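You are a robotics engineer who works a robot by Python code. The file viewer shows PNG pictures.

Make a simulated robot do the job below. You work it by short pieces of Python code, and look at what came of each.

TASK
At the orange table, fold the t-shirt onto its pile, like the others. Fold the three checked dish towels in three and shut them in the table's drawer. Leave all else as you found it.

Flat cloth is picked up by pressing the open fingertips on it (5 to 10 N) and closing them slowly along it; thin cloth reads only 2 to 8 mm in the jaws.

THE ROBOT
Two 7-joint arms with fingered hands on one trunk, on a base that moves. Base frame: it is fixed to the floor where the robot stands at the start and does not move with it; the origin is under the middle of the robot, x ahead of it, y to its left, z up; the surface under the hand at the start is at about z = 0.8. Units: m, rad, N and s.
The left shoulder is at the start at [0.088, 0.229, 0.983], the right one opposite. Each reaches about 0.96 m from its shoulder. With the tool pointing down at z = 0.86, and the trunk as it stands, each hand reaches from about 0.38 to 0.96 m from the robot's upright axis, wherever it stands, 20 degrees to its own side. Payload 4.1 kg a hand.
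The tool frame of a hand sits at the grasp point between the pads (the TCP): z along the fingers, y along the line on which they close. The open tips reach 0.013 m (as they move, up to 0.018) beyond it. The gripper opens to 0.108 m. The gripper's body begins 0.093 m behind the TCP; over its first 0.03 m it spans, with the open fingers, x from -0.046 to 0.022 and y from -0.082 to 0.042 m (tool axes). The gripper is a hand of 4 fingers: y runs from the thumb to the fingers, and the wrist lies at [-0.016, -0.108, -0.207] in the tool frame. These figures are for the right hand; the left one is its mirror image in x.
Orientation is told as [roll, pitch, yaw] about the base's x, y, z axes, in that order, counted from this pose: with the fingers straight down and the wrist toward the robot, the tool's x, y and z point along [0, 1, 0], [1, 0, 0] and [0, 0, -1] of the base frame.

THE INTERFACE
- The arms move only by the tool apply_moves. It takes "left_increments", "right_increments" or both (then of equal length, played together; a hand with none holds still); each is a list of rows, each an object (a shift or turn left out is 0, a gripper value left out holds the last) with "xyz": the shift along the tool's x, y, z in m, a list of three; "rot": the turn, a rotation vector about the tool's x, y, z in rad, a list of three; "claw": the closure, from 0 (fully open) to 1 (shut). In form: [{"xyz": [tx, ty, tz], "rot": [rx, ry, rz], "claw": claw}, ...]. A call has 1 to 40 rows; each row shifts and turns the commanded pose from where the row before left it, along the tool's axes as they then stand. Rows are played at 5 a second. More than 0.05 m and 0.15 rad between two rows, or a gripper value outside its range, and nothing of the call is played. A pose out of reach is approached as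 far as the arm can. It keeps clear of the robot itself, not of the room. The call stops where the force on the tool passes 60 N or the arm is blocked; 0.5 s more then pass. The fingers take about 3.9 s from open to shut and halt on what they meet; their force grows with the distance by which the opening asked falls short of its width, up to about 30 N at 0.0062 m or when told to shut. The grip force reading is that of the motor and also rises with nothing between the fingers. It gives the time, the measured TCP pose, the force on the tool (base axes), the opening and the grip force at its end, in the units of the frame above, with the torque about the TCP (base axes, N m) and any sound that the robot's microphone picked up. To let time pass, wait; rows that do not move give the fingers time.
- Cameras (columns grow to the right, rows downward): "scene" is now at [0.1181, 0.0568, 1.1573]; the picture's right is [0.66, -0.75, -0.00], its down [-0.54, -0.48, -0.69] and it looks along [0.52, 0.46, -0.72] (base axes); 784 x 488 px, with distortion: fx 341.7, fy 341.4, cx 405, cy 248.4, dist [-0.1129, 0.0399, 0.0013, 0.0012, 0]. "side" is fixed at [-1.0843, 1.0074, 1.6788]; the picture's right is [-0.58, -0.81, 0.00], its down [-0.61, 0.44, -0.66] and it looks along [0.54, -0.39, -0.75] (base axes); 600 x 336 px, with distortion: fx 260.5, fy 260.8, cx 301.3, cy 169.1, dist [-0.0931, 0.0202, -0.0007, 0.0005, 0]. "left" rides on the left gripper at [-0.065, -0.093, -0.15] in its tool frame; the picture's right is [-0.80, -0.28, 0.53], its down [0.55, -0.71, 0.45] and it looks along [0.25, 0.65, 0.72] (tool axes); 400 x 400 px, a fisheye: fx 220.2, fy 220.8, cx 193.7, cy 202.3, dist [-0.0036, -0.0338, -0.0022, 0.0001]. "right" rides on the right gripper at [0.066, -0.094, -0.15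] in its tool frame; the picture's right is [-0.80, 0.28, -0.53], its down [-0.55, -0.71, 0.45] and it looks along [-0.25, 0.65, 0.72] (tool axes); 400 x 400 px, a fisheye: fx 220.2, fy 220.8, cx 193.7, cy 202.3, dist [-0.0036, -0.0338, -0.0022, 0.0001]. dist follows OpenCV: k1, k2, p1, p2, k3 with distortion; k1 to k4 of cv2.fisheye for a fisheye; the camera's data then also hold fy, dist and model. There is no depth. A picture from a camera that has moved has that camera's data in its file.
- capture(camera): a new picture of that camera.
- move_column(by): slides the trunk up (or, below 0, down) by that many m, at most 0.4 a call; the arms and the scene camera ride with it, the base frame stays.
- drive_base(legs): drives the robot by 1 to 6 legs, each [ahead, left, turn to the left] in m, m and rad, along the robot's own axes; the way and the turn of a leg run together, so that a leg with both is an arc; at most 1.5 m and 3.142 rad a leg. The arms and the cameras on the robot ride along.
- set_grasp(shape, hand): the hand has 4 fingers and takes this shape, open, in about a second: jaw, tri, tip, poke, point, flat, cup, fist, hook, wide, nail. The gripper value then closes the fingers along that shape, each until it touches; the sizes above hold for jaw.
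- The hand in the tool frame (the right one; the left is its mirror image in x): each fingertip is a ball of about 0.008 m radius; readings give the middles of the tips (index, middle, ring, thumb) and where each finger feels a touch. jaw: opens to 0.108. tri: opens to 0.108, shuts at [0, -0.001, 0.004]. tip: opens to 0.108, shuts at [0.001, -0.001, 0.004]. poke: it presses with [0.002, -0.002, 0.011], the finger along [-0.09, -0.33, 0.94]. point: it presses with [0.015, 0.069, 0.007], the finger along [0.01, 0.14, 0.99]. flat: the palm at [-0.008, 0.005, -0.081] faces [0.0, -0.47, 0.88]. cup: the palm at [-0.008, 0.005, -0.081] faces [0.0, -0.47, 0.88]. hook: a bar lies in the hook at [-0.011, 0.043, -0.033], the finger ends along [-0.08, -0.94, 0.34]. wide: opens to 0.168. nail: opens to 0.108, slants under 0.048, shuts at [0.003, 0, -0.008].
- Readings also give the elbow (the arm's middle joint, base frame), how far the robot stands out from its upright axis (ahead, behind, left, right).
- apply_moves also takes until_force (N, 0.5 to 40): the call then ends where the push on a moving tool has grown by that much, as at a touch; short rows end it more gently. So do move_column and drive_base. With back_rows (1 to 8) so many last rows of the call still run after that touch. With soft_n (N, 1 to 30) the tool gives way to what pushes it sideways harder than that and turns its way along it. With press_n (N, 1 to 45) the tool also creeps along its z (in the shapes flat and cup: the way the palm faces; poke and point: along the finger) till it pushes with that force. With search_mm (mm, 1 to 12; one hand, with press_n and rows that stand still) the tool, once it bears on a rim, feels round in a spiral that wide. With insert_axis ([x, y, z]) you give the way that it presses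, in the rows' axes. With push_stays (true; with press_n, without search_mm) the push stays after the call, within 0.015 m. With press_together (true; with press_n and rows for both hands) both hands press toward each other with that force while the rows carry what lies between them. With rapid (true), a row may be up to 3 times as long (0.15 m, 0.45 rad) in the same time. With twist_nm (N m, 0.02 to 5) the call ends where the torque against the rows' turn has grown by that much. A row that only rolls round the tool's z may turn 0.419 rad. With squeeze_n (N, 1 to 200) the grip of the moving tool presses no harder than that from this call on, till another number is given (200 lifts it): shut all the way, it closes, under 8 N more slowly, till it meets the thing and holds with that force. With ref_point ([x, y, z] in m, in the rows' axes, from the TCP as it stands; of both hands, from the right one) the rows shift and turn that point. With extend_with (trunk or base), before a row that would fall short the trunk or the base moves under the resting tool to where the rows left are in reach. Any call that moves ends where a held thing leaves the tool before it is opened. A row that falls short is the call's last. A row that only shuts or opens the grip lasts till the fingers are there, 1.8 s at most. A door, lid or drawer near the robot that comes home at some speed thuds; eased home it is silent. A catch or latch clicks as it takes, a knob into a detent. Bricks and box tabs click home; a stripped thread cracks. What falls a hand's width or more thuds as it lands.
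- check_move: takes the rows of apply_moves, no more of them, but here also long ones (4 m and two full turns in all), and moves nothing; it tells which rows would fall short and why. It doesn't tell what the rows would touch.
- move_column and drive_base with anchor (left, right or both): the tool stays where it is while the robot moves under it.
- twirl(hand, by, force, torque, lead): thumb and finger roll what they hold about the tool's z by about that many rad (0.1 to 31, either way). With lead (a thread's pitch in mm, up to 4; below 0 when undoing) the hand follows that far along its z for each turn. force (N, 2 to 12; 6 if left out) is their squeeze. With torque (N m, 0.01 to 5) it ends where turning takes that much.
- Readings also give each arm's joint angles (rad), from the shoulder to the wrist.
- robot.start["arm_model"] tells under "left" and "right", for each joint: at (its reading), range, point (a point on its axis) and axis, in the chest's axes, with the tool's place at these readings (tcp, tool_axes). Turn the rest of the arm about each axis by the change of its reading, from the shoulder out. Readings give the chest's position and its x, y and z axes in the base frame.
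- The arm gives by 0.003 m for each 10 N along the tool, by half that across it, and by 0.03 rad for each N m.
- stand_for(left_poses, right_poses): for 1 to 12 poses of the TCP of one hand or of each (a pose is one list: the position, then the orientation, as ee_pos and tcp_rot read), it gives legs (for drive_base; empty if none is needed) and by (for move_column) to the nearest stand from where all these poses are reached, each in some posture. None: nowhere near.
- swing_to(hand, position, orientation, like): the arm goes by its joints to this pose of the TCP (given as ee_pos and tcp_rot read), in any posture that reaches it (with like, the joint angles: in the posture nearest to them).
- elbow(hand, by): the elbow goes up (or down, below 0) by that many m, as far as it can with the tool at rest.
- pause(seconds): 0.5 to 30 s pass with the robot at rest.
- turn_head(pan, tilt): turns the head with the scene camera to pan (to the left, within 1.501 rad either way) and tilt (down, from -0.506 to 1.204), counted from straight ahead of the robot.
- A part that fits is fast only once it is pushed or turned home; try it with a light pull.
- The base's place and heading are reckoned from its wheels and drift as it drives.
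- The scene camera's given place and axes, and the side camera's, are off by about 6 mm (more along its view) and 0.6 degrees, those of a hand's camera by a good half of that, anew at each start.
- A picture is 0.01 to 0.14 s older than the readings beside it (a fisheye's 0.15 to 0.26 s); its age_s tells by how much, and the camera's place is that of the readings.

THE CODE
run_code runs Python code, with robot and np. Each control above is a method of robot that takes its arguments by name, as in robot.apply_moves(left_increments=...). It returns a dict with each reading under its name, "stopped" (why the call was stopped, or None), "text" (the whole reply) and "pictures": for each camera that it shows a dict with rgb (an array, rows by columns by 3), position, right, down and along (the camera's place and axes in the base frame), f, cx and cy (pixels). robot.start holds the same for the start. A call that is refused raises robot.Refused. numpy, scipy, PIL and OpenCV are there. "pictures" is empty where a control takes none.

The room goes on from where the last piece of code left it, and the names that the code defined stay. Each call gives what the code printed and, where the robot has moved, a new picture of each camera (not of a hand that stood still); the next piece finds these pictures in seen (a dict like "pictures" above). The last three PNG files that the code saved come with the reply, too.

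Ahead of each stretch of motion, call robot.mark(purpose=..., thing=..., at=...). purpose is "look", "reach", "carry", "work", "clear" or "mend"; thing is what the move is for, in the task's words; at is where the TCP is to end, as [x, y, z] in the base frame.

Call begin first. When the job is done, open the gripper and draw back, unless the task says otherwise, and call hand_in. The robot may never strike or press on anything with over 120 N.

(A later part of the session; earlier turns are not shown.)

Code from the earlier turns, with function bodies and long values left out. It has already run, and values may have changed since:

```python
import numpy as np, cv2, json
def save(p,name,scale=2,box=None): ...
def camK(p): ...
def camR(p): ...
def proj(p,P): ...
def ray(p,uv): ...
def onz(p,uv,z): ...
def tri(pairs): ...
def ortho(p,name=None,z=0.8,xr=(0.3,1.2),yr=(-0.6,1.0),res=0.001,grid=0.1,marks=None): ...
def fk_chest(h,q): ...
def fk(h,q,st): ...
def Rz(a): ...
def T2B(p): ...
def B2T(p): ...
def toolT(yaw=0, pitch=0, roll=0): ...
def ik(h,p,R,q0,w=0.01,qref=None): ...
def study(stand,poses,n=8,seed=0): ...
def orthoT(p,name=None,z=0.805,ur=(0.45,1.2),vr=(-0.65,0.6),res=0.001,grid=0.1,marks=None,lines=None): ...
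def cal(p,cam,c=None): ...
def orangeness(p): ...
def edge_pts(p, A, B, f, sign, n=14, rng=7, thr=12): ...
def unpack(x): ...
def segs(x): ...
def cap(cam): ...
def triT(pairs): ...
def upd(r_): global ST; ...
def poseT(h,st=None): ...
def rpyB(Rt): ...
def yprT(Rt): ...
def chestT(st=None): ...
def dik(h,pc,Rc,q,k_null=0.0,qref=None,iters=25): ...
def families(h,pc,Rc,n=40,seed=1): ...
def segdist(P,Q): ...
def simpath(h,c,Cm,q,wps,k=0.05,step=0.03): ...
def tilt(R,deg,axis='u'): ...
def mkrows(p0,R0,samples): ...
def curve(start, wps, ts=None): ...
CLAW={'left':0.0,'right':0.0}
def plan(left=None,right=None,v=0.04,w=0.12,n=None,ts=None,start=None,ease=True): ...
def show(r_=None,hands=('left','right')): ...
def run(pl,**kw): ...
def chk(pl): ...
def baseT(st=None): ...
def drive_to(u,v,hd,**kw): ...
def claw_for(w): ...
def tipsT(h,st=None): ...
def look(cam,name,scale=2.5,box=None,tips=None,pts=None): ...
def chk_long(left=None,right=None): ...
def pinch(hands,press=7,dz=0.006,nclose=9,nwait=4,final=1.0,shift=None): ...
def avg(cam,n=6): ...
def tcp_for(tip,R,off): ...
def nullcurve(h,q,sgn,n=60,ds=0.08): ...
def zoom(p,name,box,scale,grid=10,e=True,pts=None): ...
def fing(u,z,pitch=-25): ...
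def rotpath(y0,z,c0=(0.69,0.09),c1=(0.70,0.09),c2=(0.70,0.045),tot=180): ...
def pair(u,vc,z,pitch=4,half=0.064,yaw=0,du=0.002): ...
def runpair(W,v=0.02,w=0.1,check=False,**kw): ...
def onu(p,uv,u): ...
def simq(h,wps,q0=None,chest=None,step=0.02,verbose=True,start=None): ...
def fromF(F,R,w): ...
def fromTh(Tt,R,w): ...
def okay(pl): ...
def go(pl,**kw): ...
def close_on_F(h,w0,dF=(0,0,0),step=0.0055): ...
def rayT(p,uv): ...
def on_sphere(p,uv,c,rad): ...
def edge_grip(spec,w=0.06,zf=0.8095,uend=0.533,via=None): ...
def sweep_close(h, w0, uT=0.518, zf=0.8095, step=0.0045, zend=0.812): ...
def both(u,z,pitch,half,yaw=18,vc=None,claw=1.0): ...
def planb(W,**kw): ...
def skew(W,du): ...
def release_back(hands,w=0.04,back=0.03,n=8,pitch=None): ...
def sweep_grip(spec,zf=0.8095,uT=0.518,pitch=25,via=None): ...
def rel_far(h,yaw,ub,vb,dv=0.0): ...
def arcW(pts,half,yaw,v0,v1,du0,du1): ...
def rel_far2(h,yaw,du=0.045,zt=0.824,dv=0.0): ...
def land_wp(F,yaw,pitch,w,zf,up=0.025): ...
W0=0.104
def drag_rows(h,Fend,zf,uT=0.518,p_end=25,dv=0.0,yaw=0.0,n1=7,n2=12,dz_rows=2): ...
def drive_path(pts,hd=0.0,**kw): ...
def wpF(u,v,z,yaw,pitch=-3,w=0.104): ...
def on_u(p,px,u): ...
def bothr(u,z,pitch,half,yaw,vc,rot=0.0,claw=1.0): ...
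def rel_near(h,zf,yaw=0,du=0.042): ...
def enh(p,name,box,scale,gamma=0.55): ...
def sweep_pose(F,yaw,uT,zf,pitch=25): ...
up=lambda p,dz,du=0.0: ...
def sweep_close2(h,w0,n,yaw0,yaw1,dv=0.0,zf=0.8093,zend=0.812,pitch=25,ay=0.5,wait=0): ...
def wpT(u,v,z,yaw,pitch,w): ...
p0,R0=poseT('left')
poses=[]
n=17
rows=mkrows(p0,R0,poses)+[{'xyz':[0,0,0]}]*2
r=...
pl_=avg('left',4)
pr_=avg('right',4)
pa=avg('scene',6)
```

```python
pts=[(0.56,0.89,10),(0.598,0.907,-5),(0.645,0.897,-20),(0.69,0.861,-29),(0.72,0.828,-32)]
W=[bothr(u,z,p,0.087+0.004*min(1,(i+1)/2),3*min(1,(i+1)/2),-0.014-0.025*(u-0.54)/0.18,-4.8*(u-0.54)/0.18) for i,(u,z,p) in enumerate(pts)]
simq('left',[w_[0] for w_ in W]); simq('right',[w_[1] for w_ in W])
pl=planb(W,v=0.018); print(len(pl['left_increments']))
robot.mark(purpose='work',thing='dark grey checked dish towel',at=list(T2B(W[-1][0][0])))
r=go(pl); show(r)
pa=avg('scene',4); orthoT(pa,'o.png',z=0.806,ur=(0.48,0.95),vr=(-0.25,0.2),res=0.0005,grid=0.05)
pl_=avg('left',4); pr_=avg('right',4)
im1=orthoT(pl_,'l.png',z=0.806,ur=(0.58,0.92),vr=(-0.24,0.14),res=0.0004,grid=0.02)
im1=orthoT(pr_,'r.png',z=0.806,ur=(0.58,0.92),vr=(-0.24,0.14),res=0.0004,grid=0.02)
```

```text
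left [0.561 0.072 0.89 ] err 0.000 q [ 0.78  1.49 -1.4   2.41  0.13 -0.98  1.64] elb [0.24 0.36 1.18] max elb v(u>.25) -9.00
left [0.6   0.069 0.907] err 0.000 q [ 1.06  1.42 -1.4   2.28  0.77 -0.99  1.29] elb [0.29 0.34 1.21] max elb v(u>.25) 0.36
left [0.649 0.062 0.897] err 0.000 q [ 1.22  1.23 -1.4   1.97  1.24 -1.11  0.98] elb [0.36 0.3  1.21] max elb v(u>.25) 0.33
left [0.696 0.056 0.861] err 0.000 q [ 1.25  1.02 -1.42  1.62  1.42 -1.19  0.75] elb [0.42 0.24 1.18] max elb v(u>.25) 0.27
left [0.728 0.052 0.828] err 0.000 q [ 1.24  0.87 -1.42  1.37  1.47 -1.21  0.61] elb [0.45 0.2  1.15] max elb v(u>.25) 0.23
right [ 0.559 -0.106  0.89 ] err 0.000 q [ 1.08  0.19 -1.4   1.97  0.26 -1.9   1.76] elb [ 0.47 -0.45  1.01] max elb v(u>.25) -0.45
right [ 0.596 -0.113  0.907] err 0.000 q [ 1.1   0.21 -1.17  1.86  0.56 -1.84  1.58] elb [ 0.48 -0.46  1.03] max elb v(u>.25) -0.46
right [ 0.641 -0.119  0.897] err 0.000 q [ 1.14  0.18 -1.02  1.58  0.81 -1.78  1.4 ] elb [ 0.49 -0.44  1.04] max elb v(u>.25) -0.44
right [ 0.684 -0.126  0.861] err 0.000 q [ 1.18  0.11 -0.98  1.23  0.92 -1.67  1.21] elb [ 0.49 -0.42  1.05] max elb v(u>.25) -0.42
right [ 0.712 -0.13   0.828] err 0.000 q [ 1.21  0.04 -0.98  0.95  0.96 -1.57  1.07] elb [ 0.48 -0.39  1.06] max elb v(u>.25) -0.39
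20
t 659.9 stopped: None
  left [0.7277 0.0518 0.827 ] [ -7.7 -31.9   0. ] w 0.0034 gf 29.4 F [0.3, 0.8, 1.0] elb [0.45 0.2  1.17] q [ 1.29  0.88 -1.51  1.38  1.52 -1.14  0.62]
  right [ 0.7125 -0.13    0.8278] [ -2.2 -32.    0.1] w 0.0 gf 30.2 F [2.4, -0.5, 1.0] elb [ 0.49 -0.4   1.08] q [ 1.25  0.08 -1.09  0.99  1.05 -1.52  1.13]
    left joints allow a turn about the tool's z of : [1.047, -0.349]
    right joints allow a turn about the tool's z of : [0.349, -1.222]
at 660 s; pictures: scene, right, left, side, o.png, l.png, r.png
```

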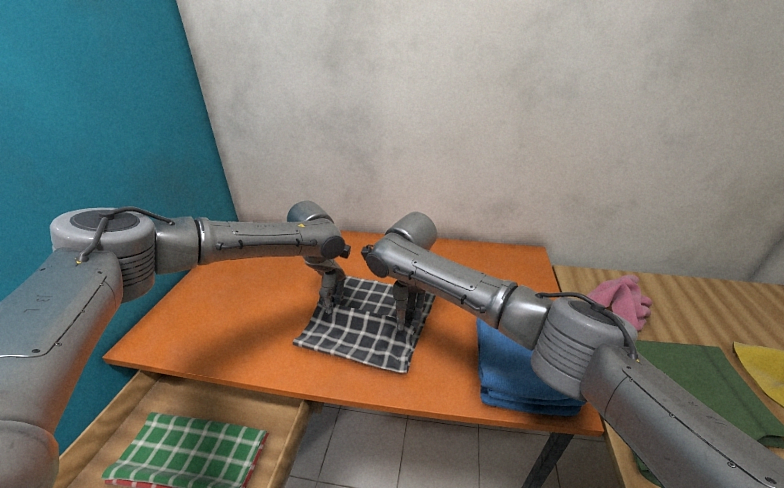

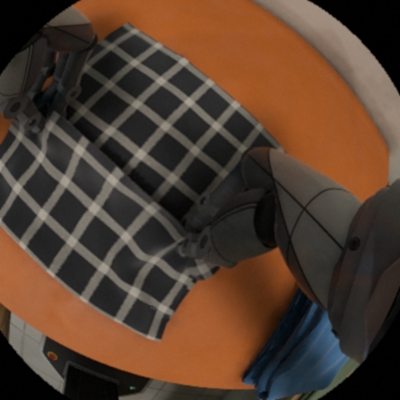

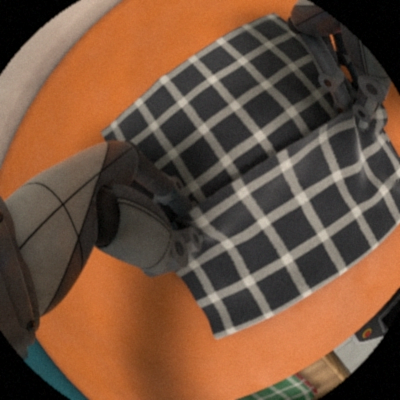

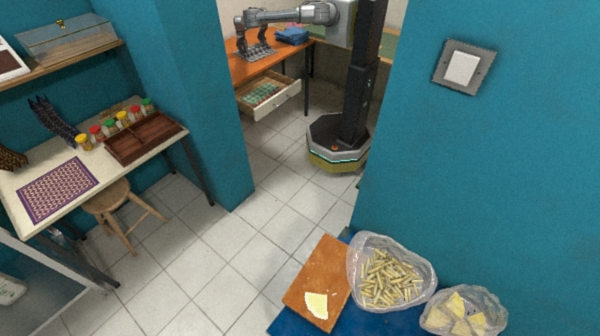

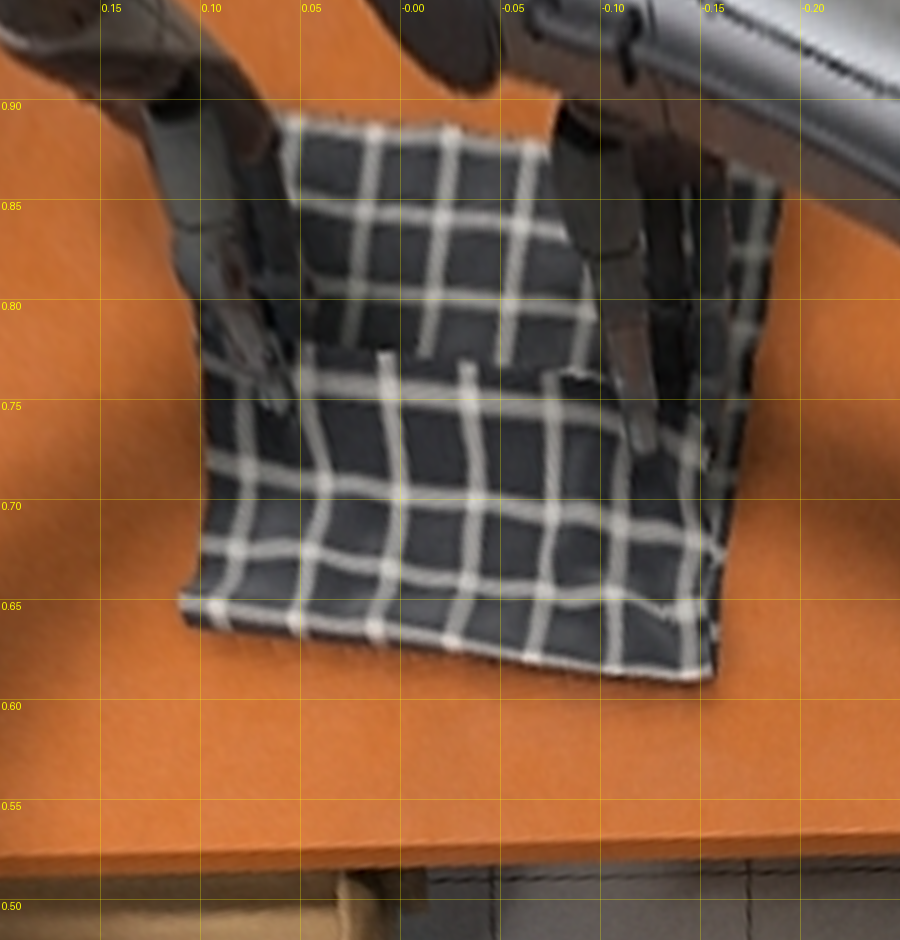

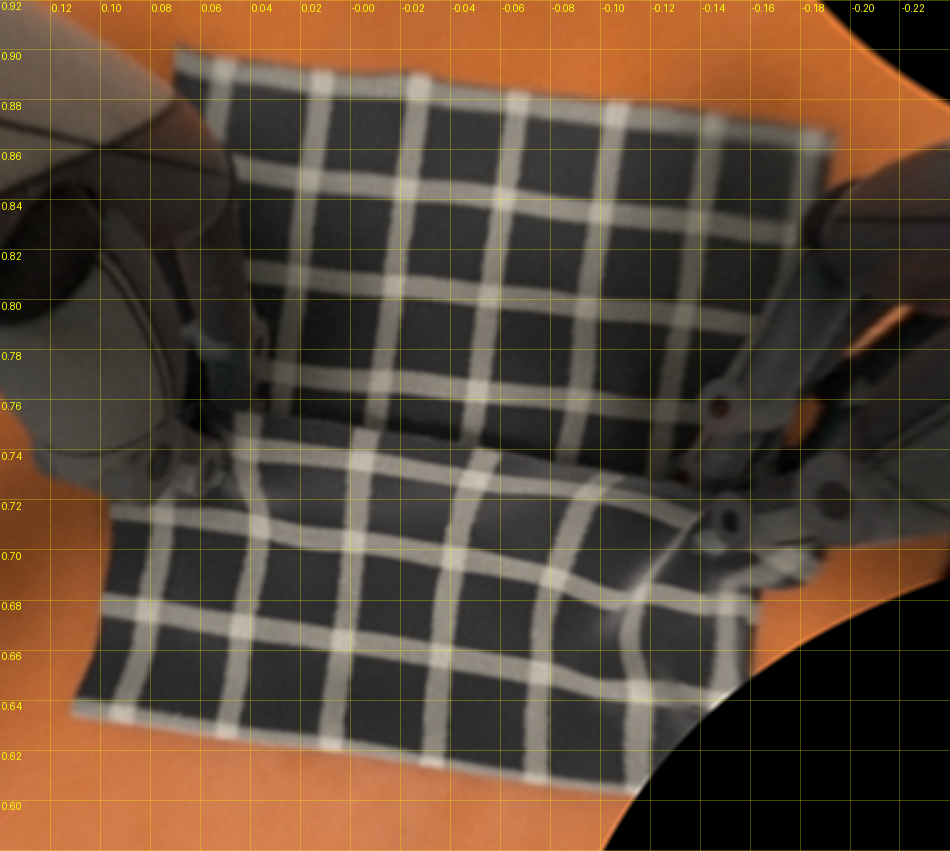

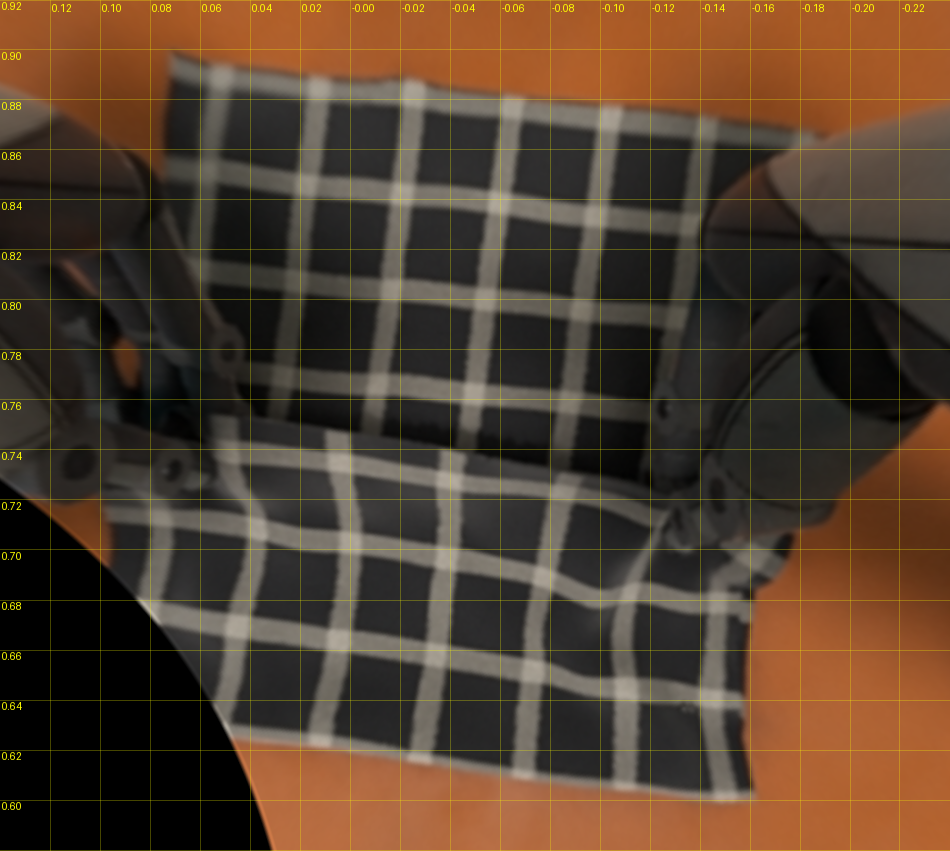

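```python
L=rel_far2('left',-7,du=0.042,zt=0.8205,dv=0.012); Rr=rel_far2('right',-4,du=0.035,zt=0.819,dv=-0.03)
pl=plan(left=L,right=Rr,ts=[0,.2,.42,.62,.82,1],ease=False,v=0.016)
robot.mark(purpose='clear',thing='dark grey checked dish towel',at=list(T2B(L[-1][0])))
r=go(pl); show(r)
pa=avg('scene',4); orthoT(pa,'o.png',z=0.806,ur=(0.48,0.95),vr=(-0.25,0.2),res=0.0005,grid=0.05)
pl_=avg('left',4); pr_=avg('right',4)
im1=orthoT(pl_,'l.png',z=0.806,ur=(0.58,0.92),vr=(-0.24,0.14),res=0.0004,grid=0.02)
im1=orthoT(pr_,'r.png',z=0.806,ur=(0.58,0.92),vr=(-0.24,0.14),res=0.0004,grid=0.02)
```

```text
t 664.5 stopped: None
  left [0.8    0.0593 0.8669] [-7.2 11.8  0. ] w 0.0588 gf 0.1 F [-2.5, -0.1, 0.9] elb [0.37 0.27 1.13] q [ 1.04  1.08 -1.39  1.66  0.49 -0.66  1.26]
  right [ 0.7776 -0.1622  0.8649] [-3.7 11.7  0.1] w 0.0588 gf 0.1 F [-0.4, 1.7, -1.5] elb [ 0.49 -0.48  1.06] q [ 1.17  0.3  -1.35  1.43  0.34 -1.38  1.6 ]
    left joints allow a turn about the tool's z of : [0.524, -1.047]
    right joints allow a turn about the tool's z of : [1.222, -1.222]
at 664 s; pictures: scene, right, left, side, o.png, l.png, r.png
```

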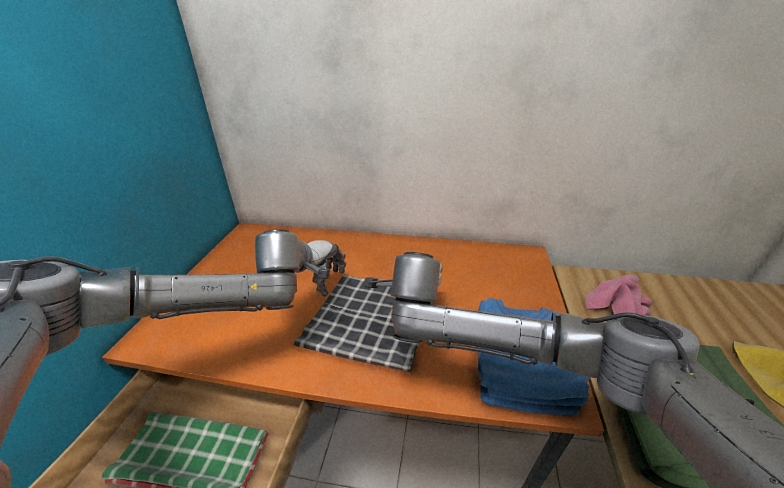

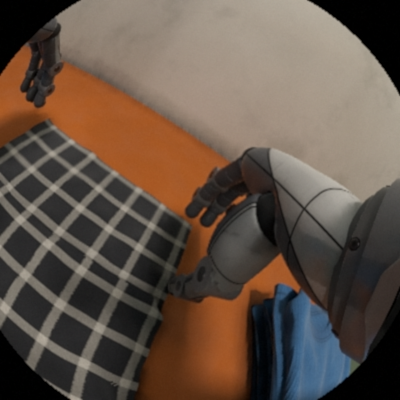

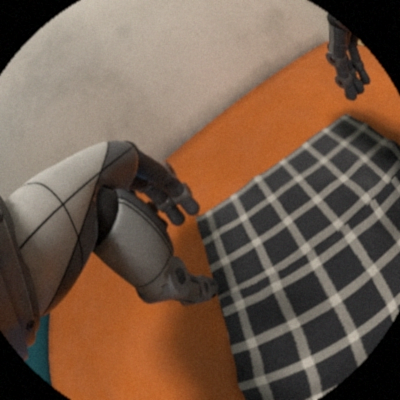

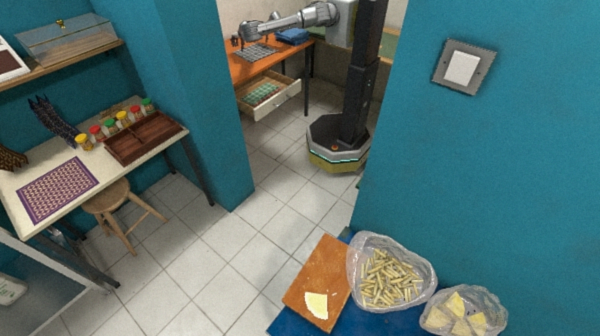

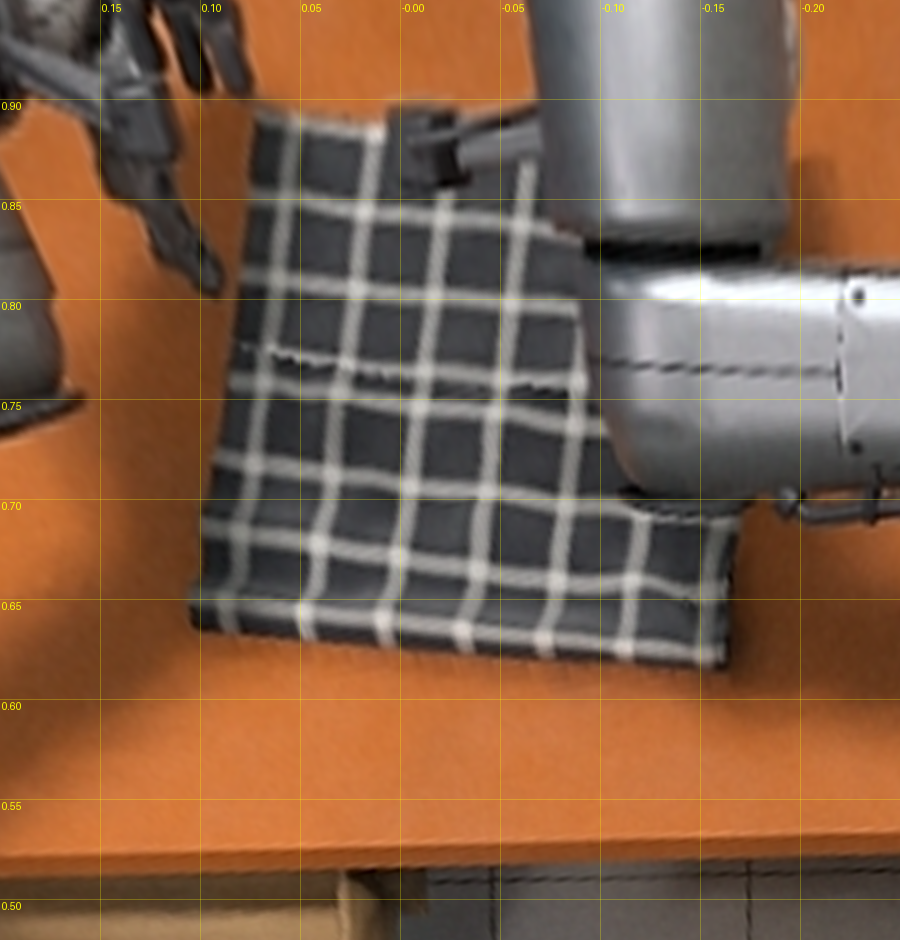

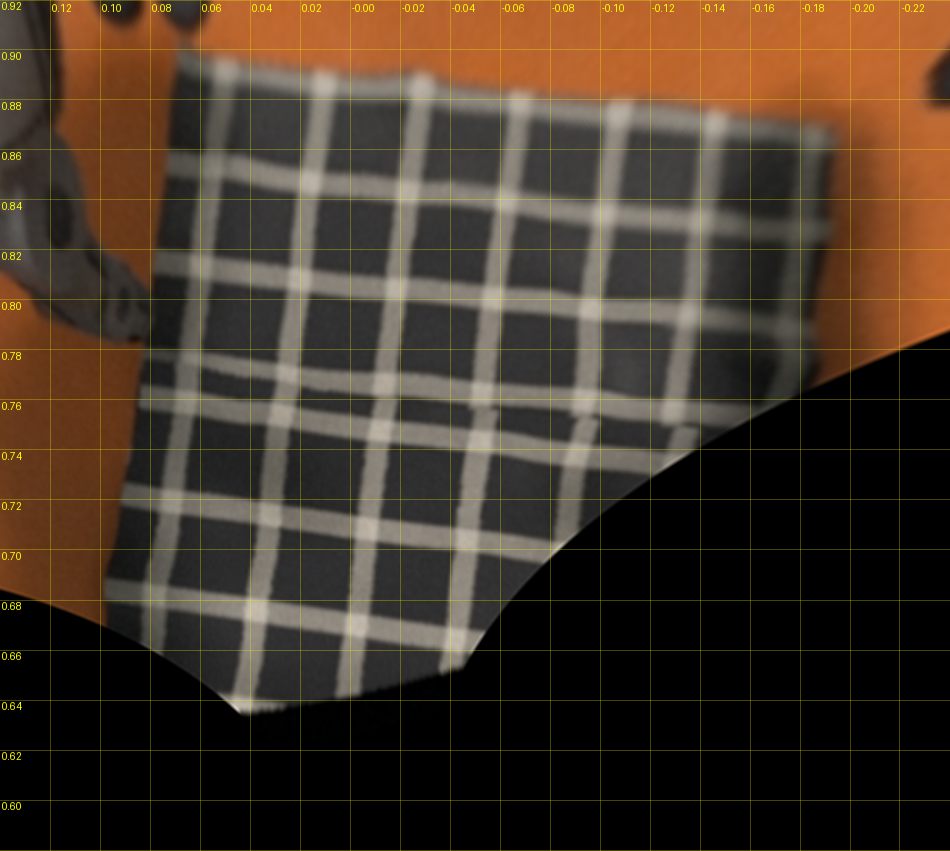

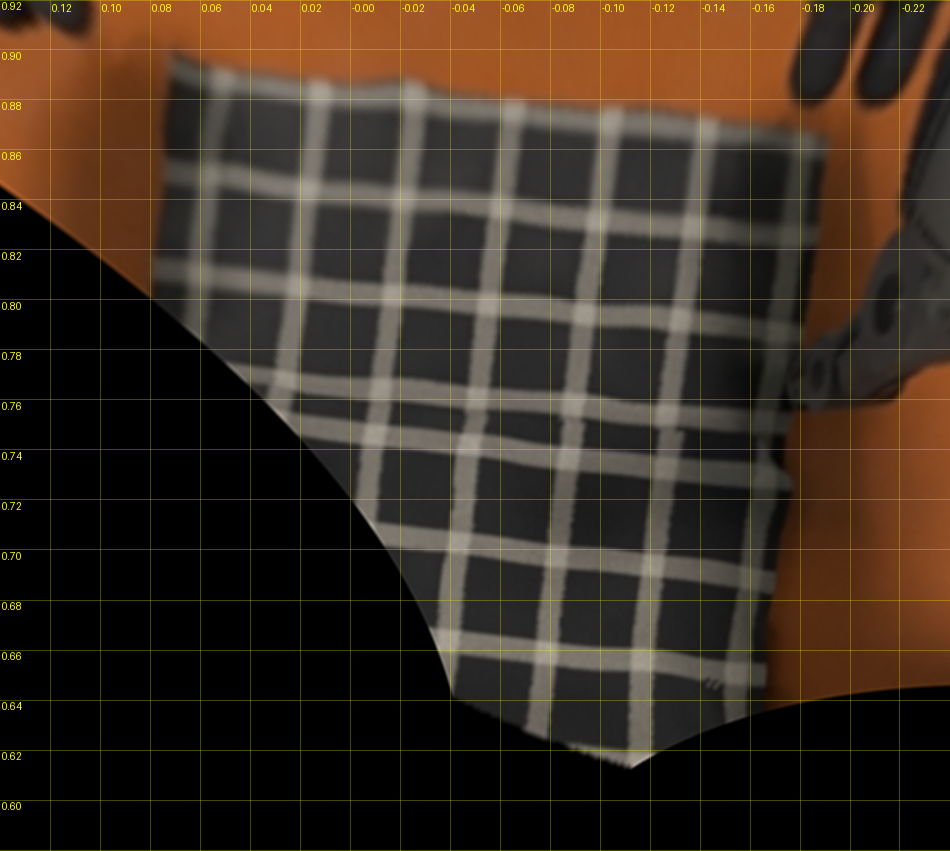

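```python
def drag_rows2(h,Fend,zf,uT,yaw0,yaw1,dv=0.0,n1=5,n2=13,p_end=25):
    p0,R0=poseT(h); w0=(1-CLAW[h])*0.108
    F0=p0+R0@np.array([0,w0/2+0.0075,0.004]); pit0=-3.0
    Fsw=uT+(w0+0.016)*np.cos(np.radians(pit0)); poses=[]
    fr=lambda u:(F0[0]-u)/(F0[0]-Fend)
    poses.append((fromF([F0[0],F0[1],zf],R0,w0),R0,float(claw_for(w0))))
    for i in range(1,n1+1):
        u=F0[0]+(Fsw-F0[0])*i/n1; R=toolT(yaw0+(yaw1-yaw0)*fr(u),pit0)
        poses.append((fromF([u,F0[1]+dv*fr(u),zf],R,w0),R,float(claw_for(w0))))
    for i in range(1,n2+1):
        a=i/n2; u=Fsw+(Fend-Fsw)*a; R=toolT(yaw0+(yaw1-yaw0)*fr(u),pit0+(p_end-pit0)*a); w=min(0.108,(u-uT)/R[0,1]-0.016)
        poses.append((fromF([u,F0[1]+dv*fr(u),zf],R,w),R,float(claw_for(w))))
    return mkrows(p0,R0,poses),w
L=[([0.70,0.072,0.868],toolT(-5,4),claw_for(0.09))]+land_wp((0.675,0.069),-5,-3,W0,0.8108)
Rr=[([0.685,-0.137,0.868],toolT(-4,4),claw_for(0.09))]+land_wp((0.659,-0.134),-5,-3,W0,0.811)
robot.mark(purpose='reach',thing='dark grey checked dish towel',at=list(T2B(L[-1][0])))
r=go(plan(left=L,right=Rr,v=0.024)); show(r); print(tipsT('left')[:2],tipsT('right')[:2])
rl,wl=drag_rows2('left',0.573,0.8097,0.513,-5,1,dv=0.002,n1=4); rr,wr=drag_rows2('right',0.579,0.81,0.521,-5,1,dv=0.002,n1=4)
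robot.mark(purpose='work',thing='dark grey checked dish towel',at=list(T2B([0.543,0.07,0.80])))
r=go({'left_increments':rl,'right_increments':rr}); show(r); print(wl,wr); print(tipsT('left'),tipsT('right'))
orthoT(avg('scene',3),'o.png',z=0.806,ur=(0.45,0.9),vr=(-0.25,0.2),res=0.0005,grid=0.05)
```

```text
t 667.8 stopped: None
  left [0.6158 0.0736 0.819 ] [-4.8 -2.8 -0. ] w 0.1044 gf 0.0 F [-0.4, -1.3, 3.1] elb [0.3  0.33 1.16] q [ 0.93  1.31 -1.48  2.12  0.5  -0.86  1.39]
  right [ 0.6    -0.1283  0.8182] [-5.  -2.8 -0.2] w 0.1048 gf 0.0 F [-0.7, 0.9, -0.1] elb [ 0.46 -0.47  1.  ] q [ 1.02  0.23 -1.35  1.77  0.43 -1.72  1.74]
    left joints allow a turn about the tool's z of : [0.698, -0.873]
    right joints allow a turn about the tool's z of : [1.396, -4.363]
[[0.6737 0.0593 0.8122]
 [0.6757 0.078  0.8121]] [[ 0.6588 -0.125   0.811 ]
 [ 0.659  -0.1423  0.81  ]]
t 672.6 stopped: None
  left [0.5412 0.0702 0.801 ] [ 0.9 25.   0.2] w 0.051 gf 0.1 F [-1.9, 0.7, 4.1] elb [0.2  0.35 1.08] q [ 0.4   1.29 -1.35  2.2  -0.57 -1.04  1.93]
  right [ 0.5489 -0.1324  0.8005] [ 1.2 25.  -0.1] w 0.0484 gf 0.1 F [0.0, 0.4, 3.4] elb [ 0.44 -0.48  0.97] q [ 0.97  0.22 -1.73  1.86 -0.14 -1.82  1.94]
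    left joints allow a turn about the tool's z of : [5.585, -0.873]
    right joints allow a turn about the tool's z of : [0.698, -2.967]
0.05021275966175462 0.04800566767302947
[[0.5727 0.0617 0.8107]
 [0.5738 0.0806 0.8108]
 [0.5707 0.099  0.8145]
 [0.5125 0.0726 0.7848]] [[ 0.5788 -0.1239  0.81  ]
 [ 0.5804 -0.1423  0.8116]
 [ 0.5778 -0.1586  0.8145]
 [ 0.5207 -0.1364  0.7838]]
at 673 s; pictures: scene, right, left, side, o.png
```

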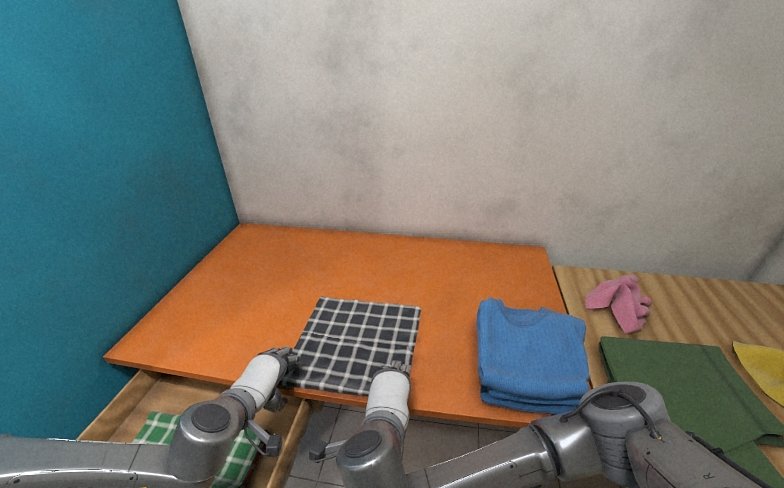

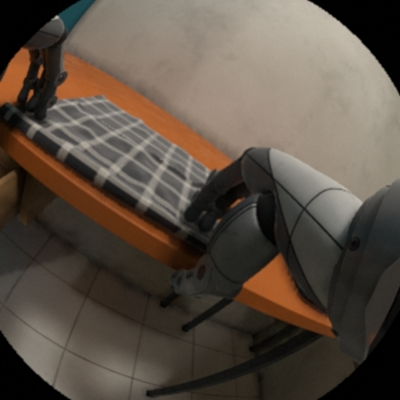

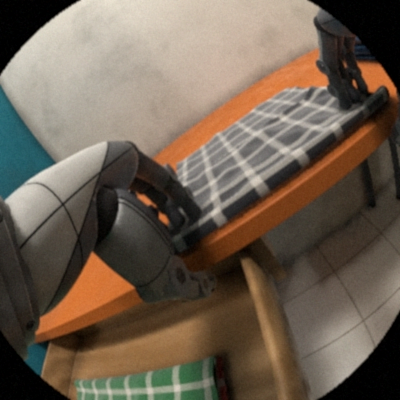

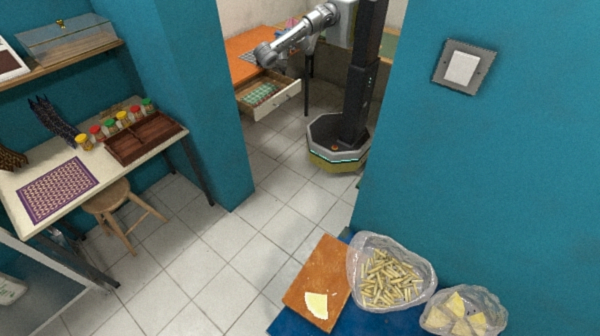

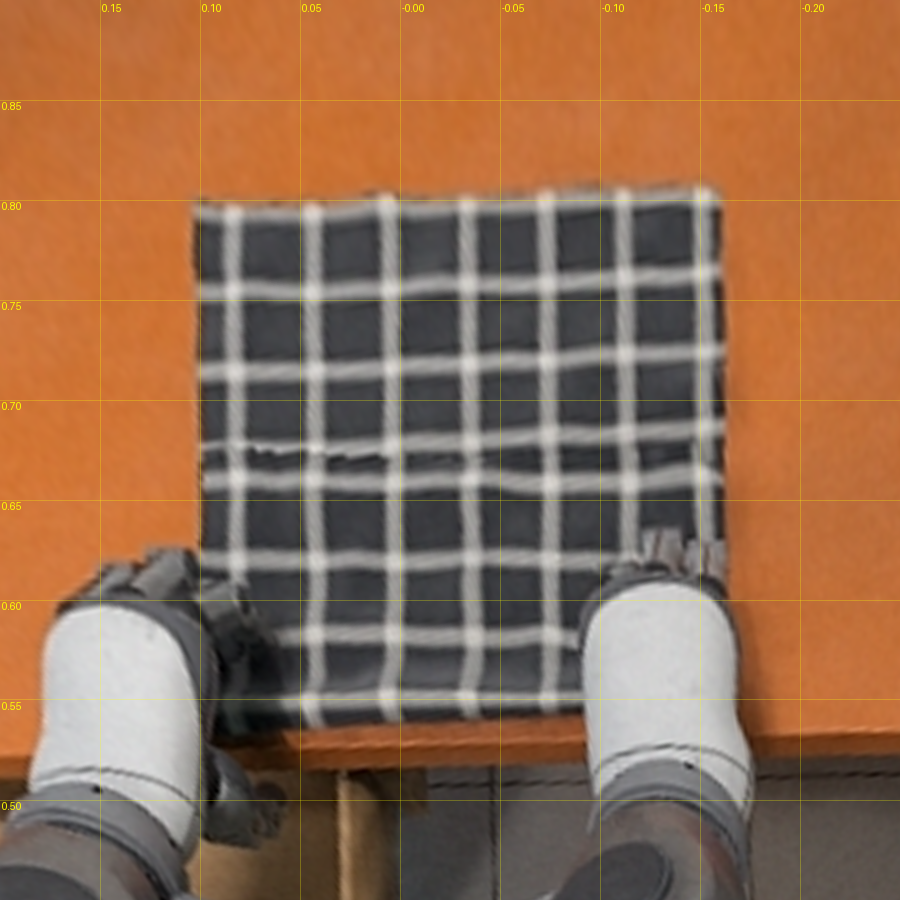

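```python
robot.mark(purpose='reach',thing='dark grey checked dish towel',at=list(T2B([0.52,0.07,0.812])))
r=go({'left_increments':sweep_close2('left',wl,11,1,1,zf=0.8098,zend=0.8125),'right_increments':sweep_close2('right',wr,11,1,1,zf=0.81,zend=0.8125)}); show(r)
VC=-0.031
if r['left_grip_force']>25 and r['right_grip_force']>25:
    robot.mark(purpose='work',thing='dark grey checked dish towel',at=list(T2B([0.527,0.07,0.848])))
    r=go(planb([bothr(0.525,0.826,24,0.1012,0,VC,2),bothr(0.53,0.848,20,0.1012,0,VC,2)],v=0.015)); show(r)
pa=avg('scene',4); orthoT(pa,'o.png',z=0.806,ur=(0.45,0.9),vr=(-0.25,0.2),res=0.0005,grid=0.05)
pl_=avg('left',3); pr_=avg('right',3)
enh(pl_,'l.png',(140,60,400,320),3.5); enh(pr_,'r.png',(0,60,260,320),3.5)
```

```text
t 675.9 stopped: None
  left [0.5186 0.0712 0.812 ] [ 1.  24.9  0.1] w 0.0 gf 30.0 F [-3.0, 2.2, 1.6] elb [0.19 0.36 1.09] q [ 0.38  1.34 -1.36  2.26 -0.6  -1.08  1.94]
  right [ 0.5273 -0.1314  0.814 ] [ 0.7 25.1 -0.1] w 0.0 gf 29.9 F [1.4, -0.5, 5.3] elb [ 0.44 -0.47  0.97] q [ 0.97  0.2  -1.73  1.92 -0.15 -1.91  1.93]
    left_mean force : [-2.94, 2.1, 1.34]
    right_mean force : [-0.35, -0.43, 1.93]
    left joints allow a turn about the tool's z of : [5.585, -0.873]
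    right joints allow a turn about the tool's z of : [0.524, -2.967]
t 677.9 stopped: None
  left [0.5271 0.0703 0.8466] [ 1.9 20.  -0.3] w 0.0 gf 30.0 F [-2.6, 0.7, 0.3] elb [0.21 0.36 1.12] q [ 0.47  1.4  -1.34  2.37 -0.36 -1.1   1.84]
  right [ 0.5339 -0.1318  0.846 ] [ 2.  20.   0.3] w 0.0 gf 30.0 F [-0.9, 1.5, -1.3] elb [ 0.45 -0.48  0.99] q [ 1.    0.23 -1.62  2.01 -0.03 -1.9   1.86]
    left joints allow a turn about the tool's z of : [5.76, -0.873]
    right joints allow a turn about the tool's z of : [0.175, -2.793]
at 679 s; pictures: scene, right, left, side, o.png, l.png, r.png
```

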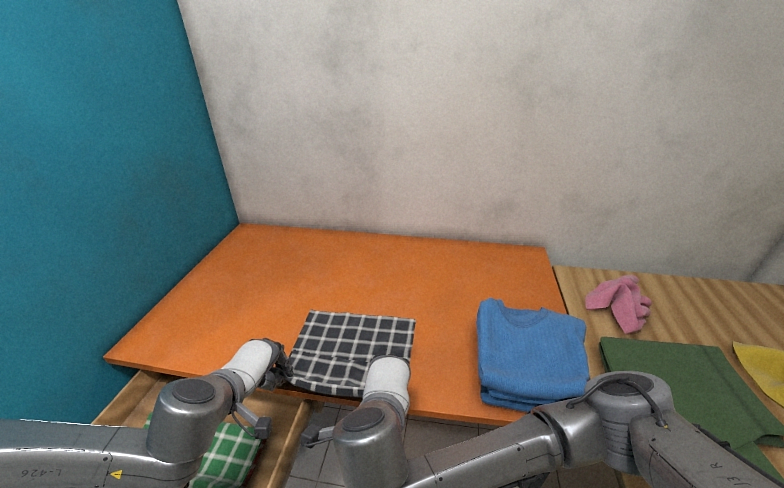

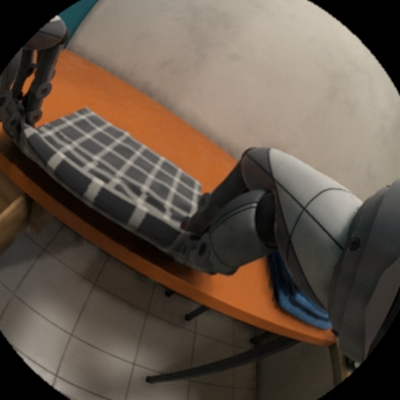

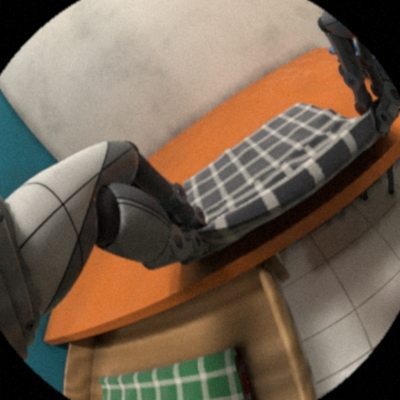

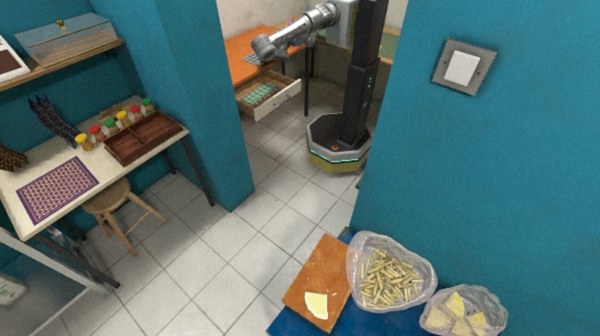

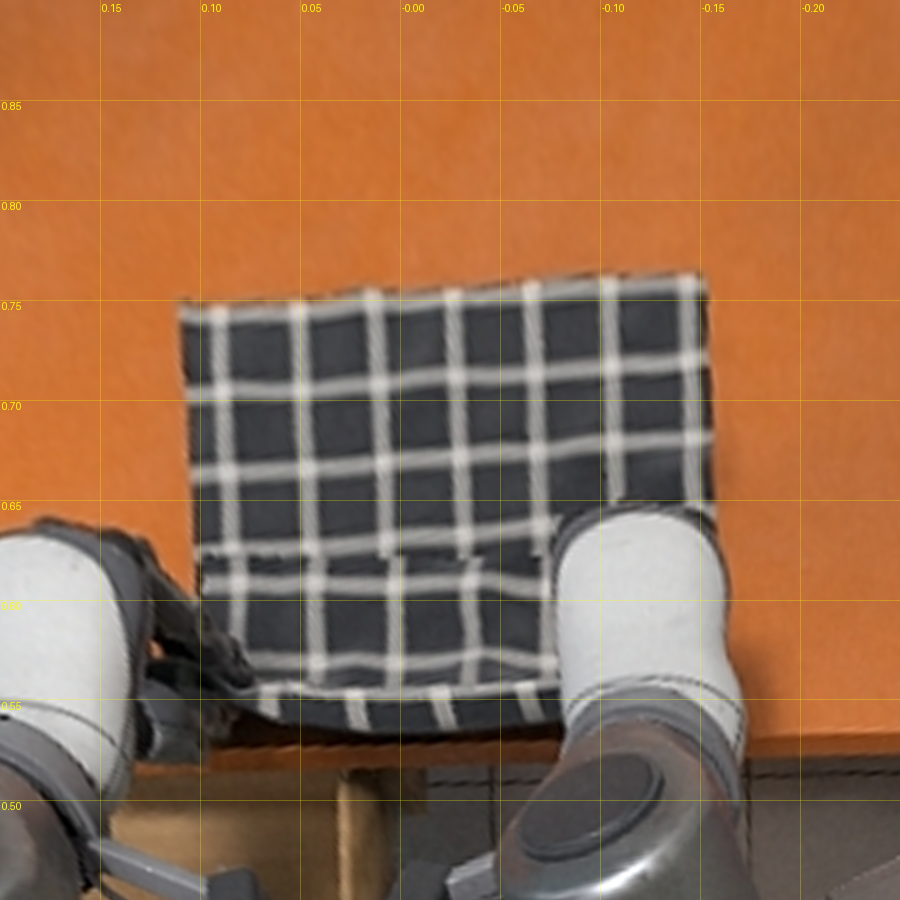

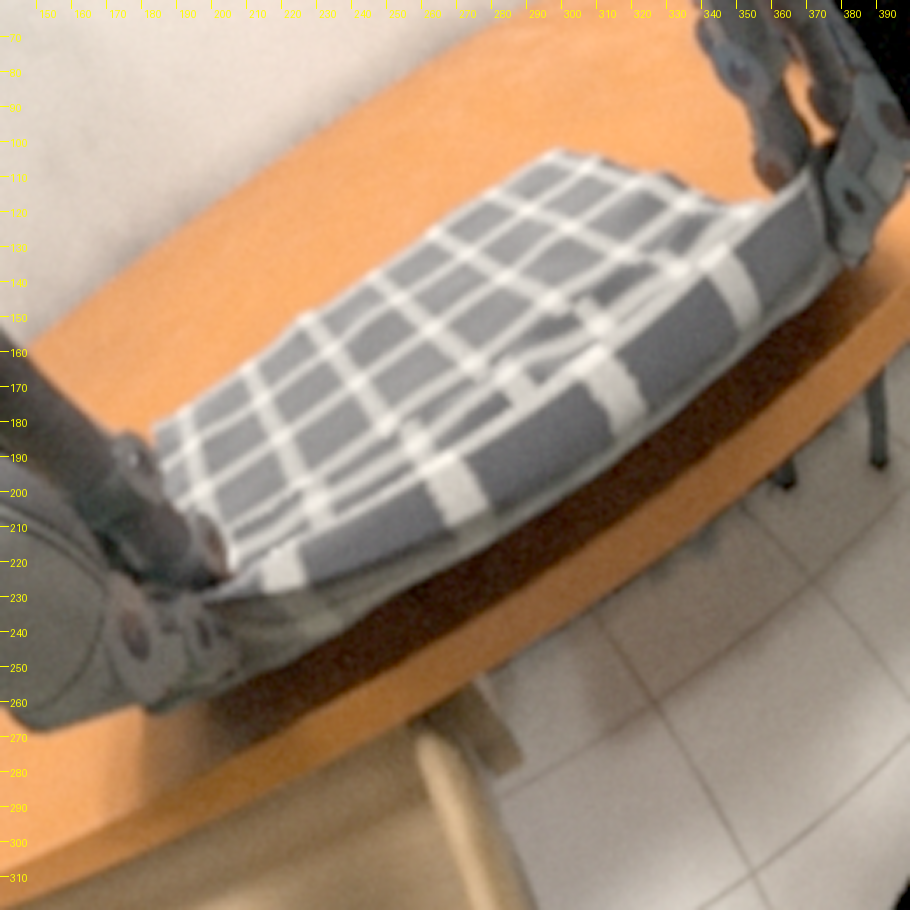

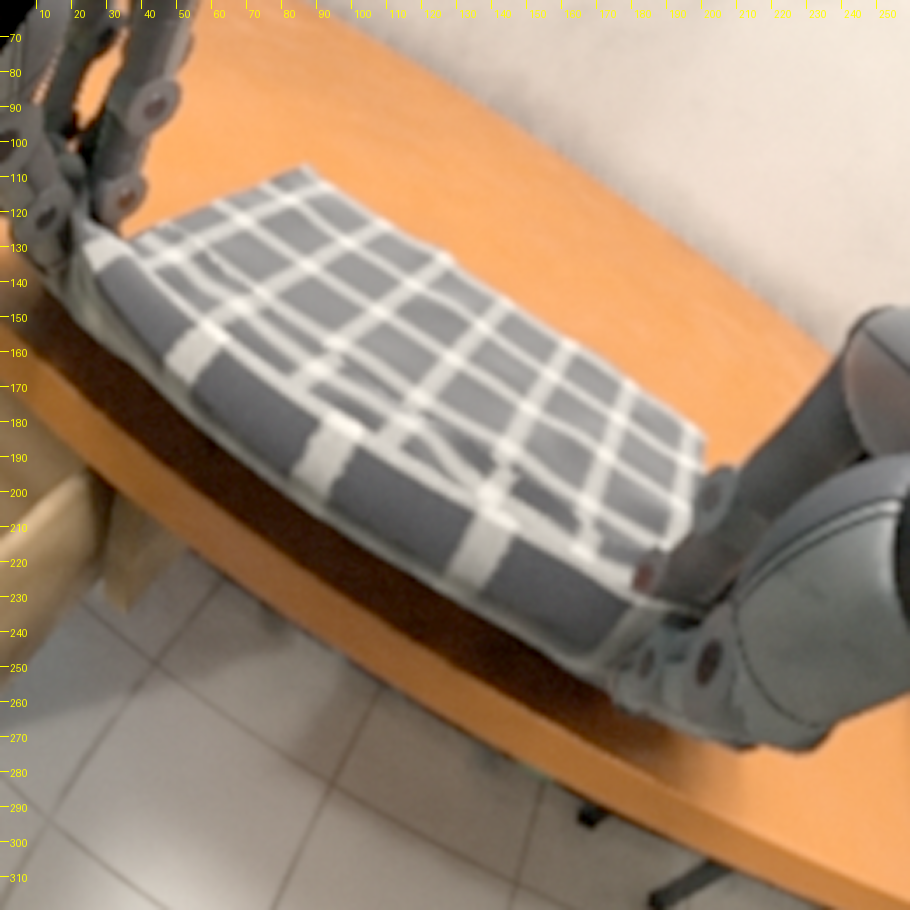

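```python
pts=[(0.557,0.879,10),(0.595,0.897,0),(0.636,0.902,-10),(0.681,0.888,-19),(0.719,0.858,-26),(0.741,0.832,-28)]
W=[bothr(u,z,p,0.1012,2*(i+1)/6,-0.031+0.008*(u-0.53)/0.21,2+1.2*(u-0.53)/0.21) for i,(u,z,p) in enumerate(pts)]
pl=planb(W,v=0.018); print(len(pl['left_increments']))
robot.mark(purpose='work',thing='dark grey checked dish towel',at=list(T2B(W[-1][0][0])))
r=go(pl); show(r)
pa=avg('scene',4); orthoT(pa,'o.png',z=0.808,ur=(0.48,0.9),vr=(-0.25,0.2),res=0.0005,grid=0.05)
pl_=avg('left',4); pr_=avg('right',4)
im1=orthoT(pl_,'l.png',z=0.806,ur=(0.56,0.82),vr=(-0.22,0.16),res=0.0004,grid=0.02)
```

```text
20
t 683.3 stopped: None
  left [0.7351 0.0787 0.8315] [  1.3 -28.1   0.2] w 0.0 gf 30.3 F [2.4, -2.1, 0.4] elb [0.43 0.22 1.16] q [ 1.21  0.94 -1.4   1.43  1.4  -1.16  0.77]
  right [ 0.7474 -0.1235  0.8317] [  4.9 -28.2  -0.3] w 0.0 gf 29.8 F [0.0, 0.2, -1.8] elb [ 0.48 -0.36  1.09] q [ 1.32  0.   -1.09  0.77  1.05 -1.41  0.91]
    left joints allow a turn about the tool's z of : [1.047, -0.524]
    right joints allow a turn about the tool's z of : [0.175, -0.698]
at 684 s; pictures: scene, right, left, side, o.png, l.png
```

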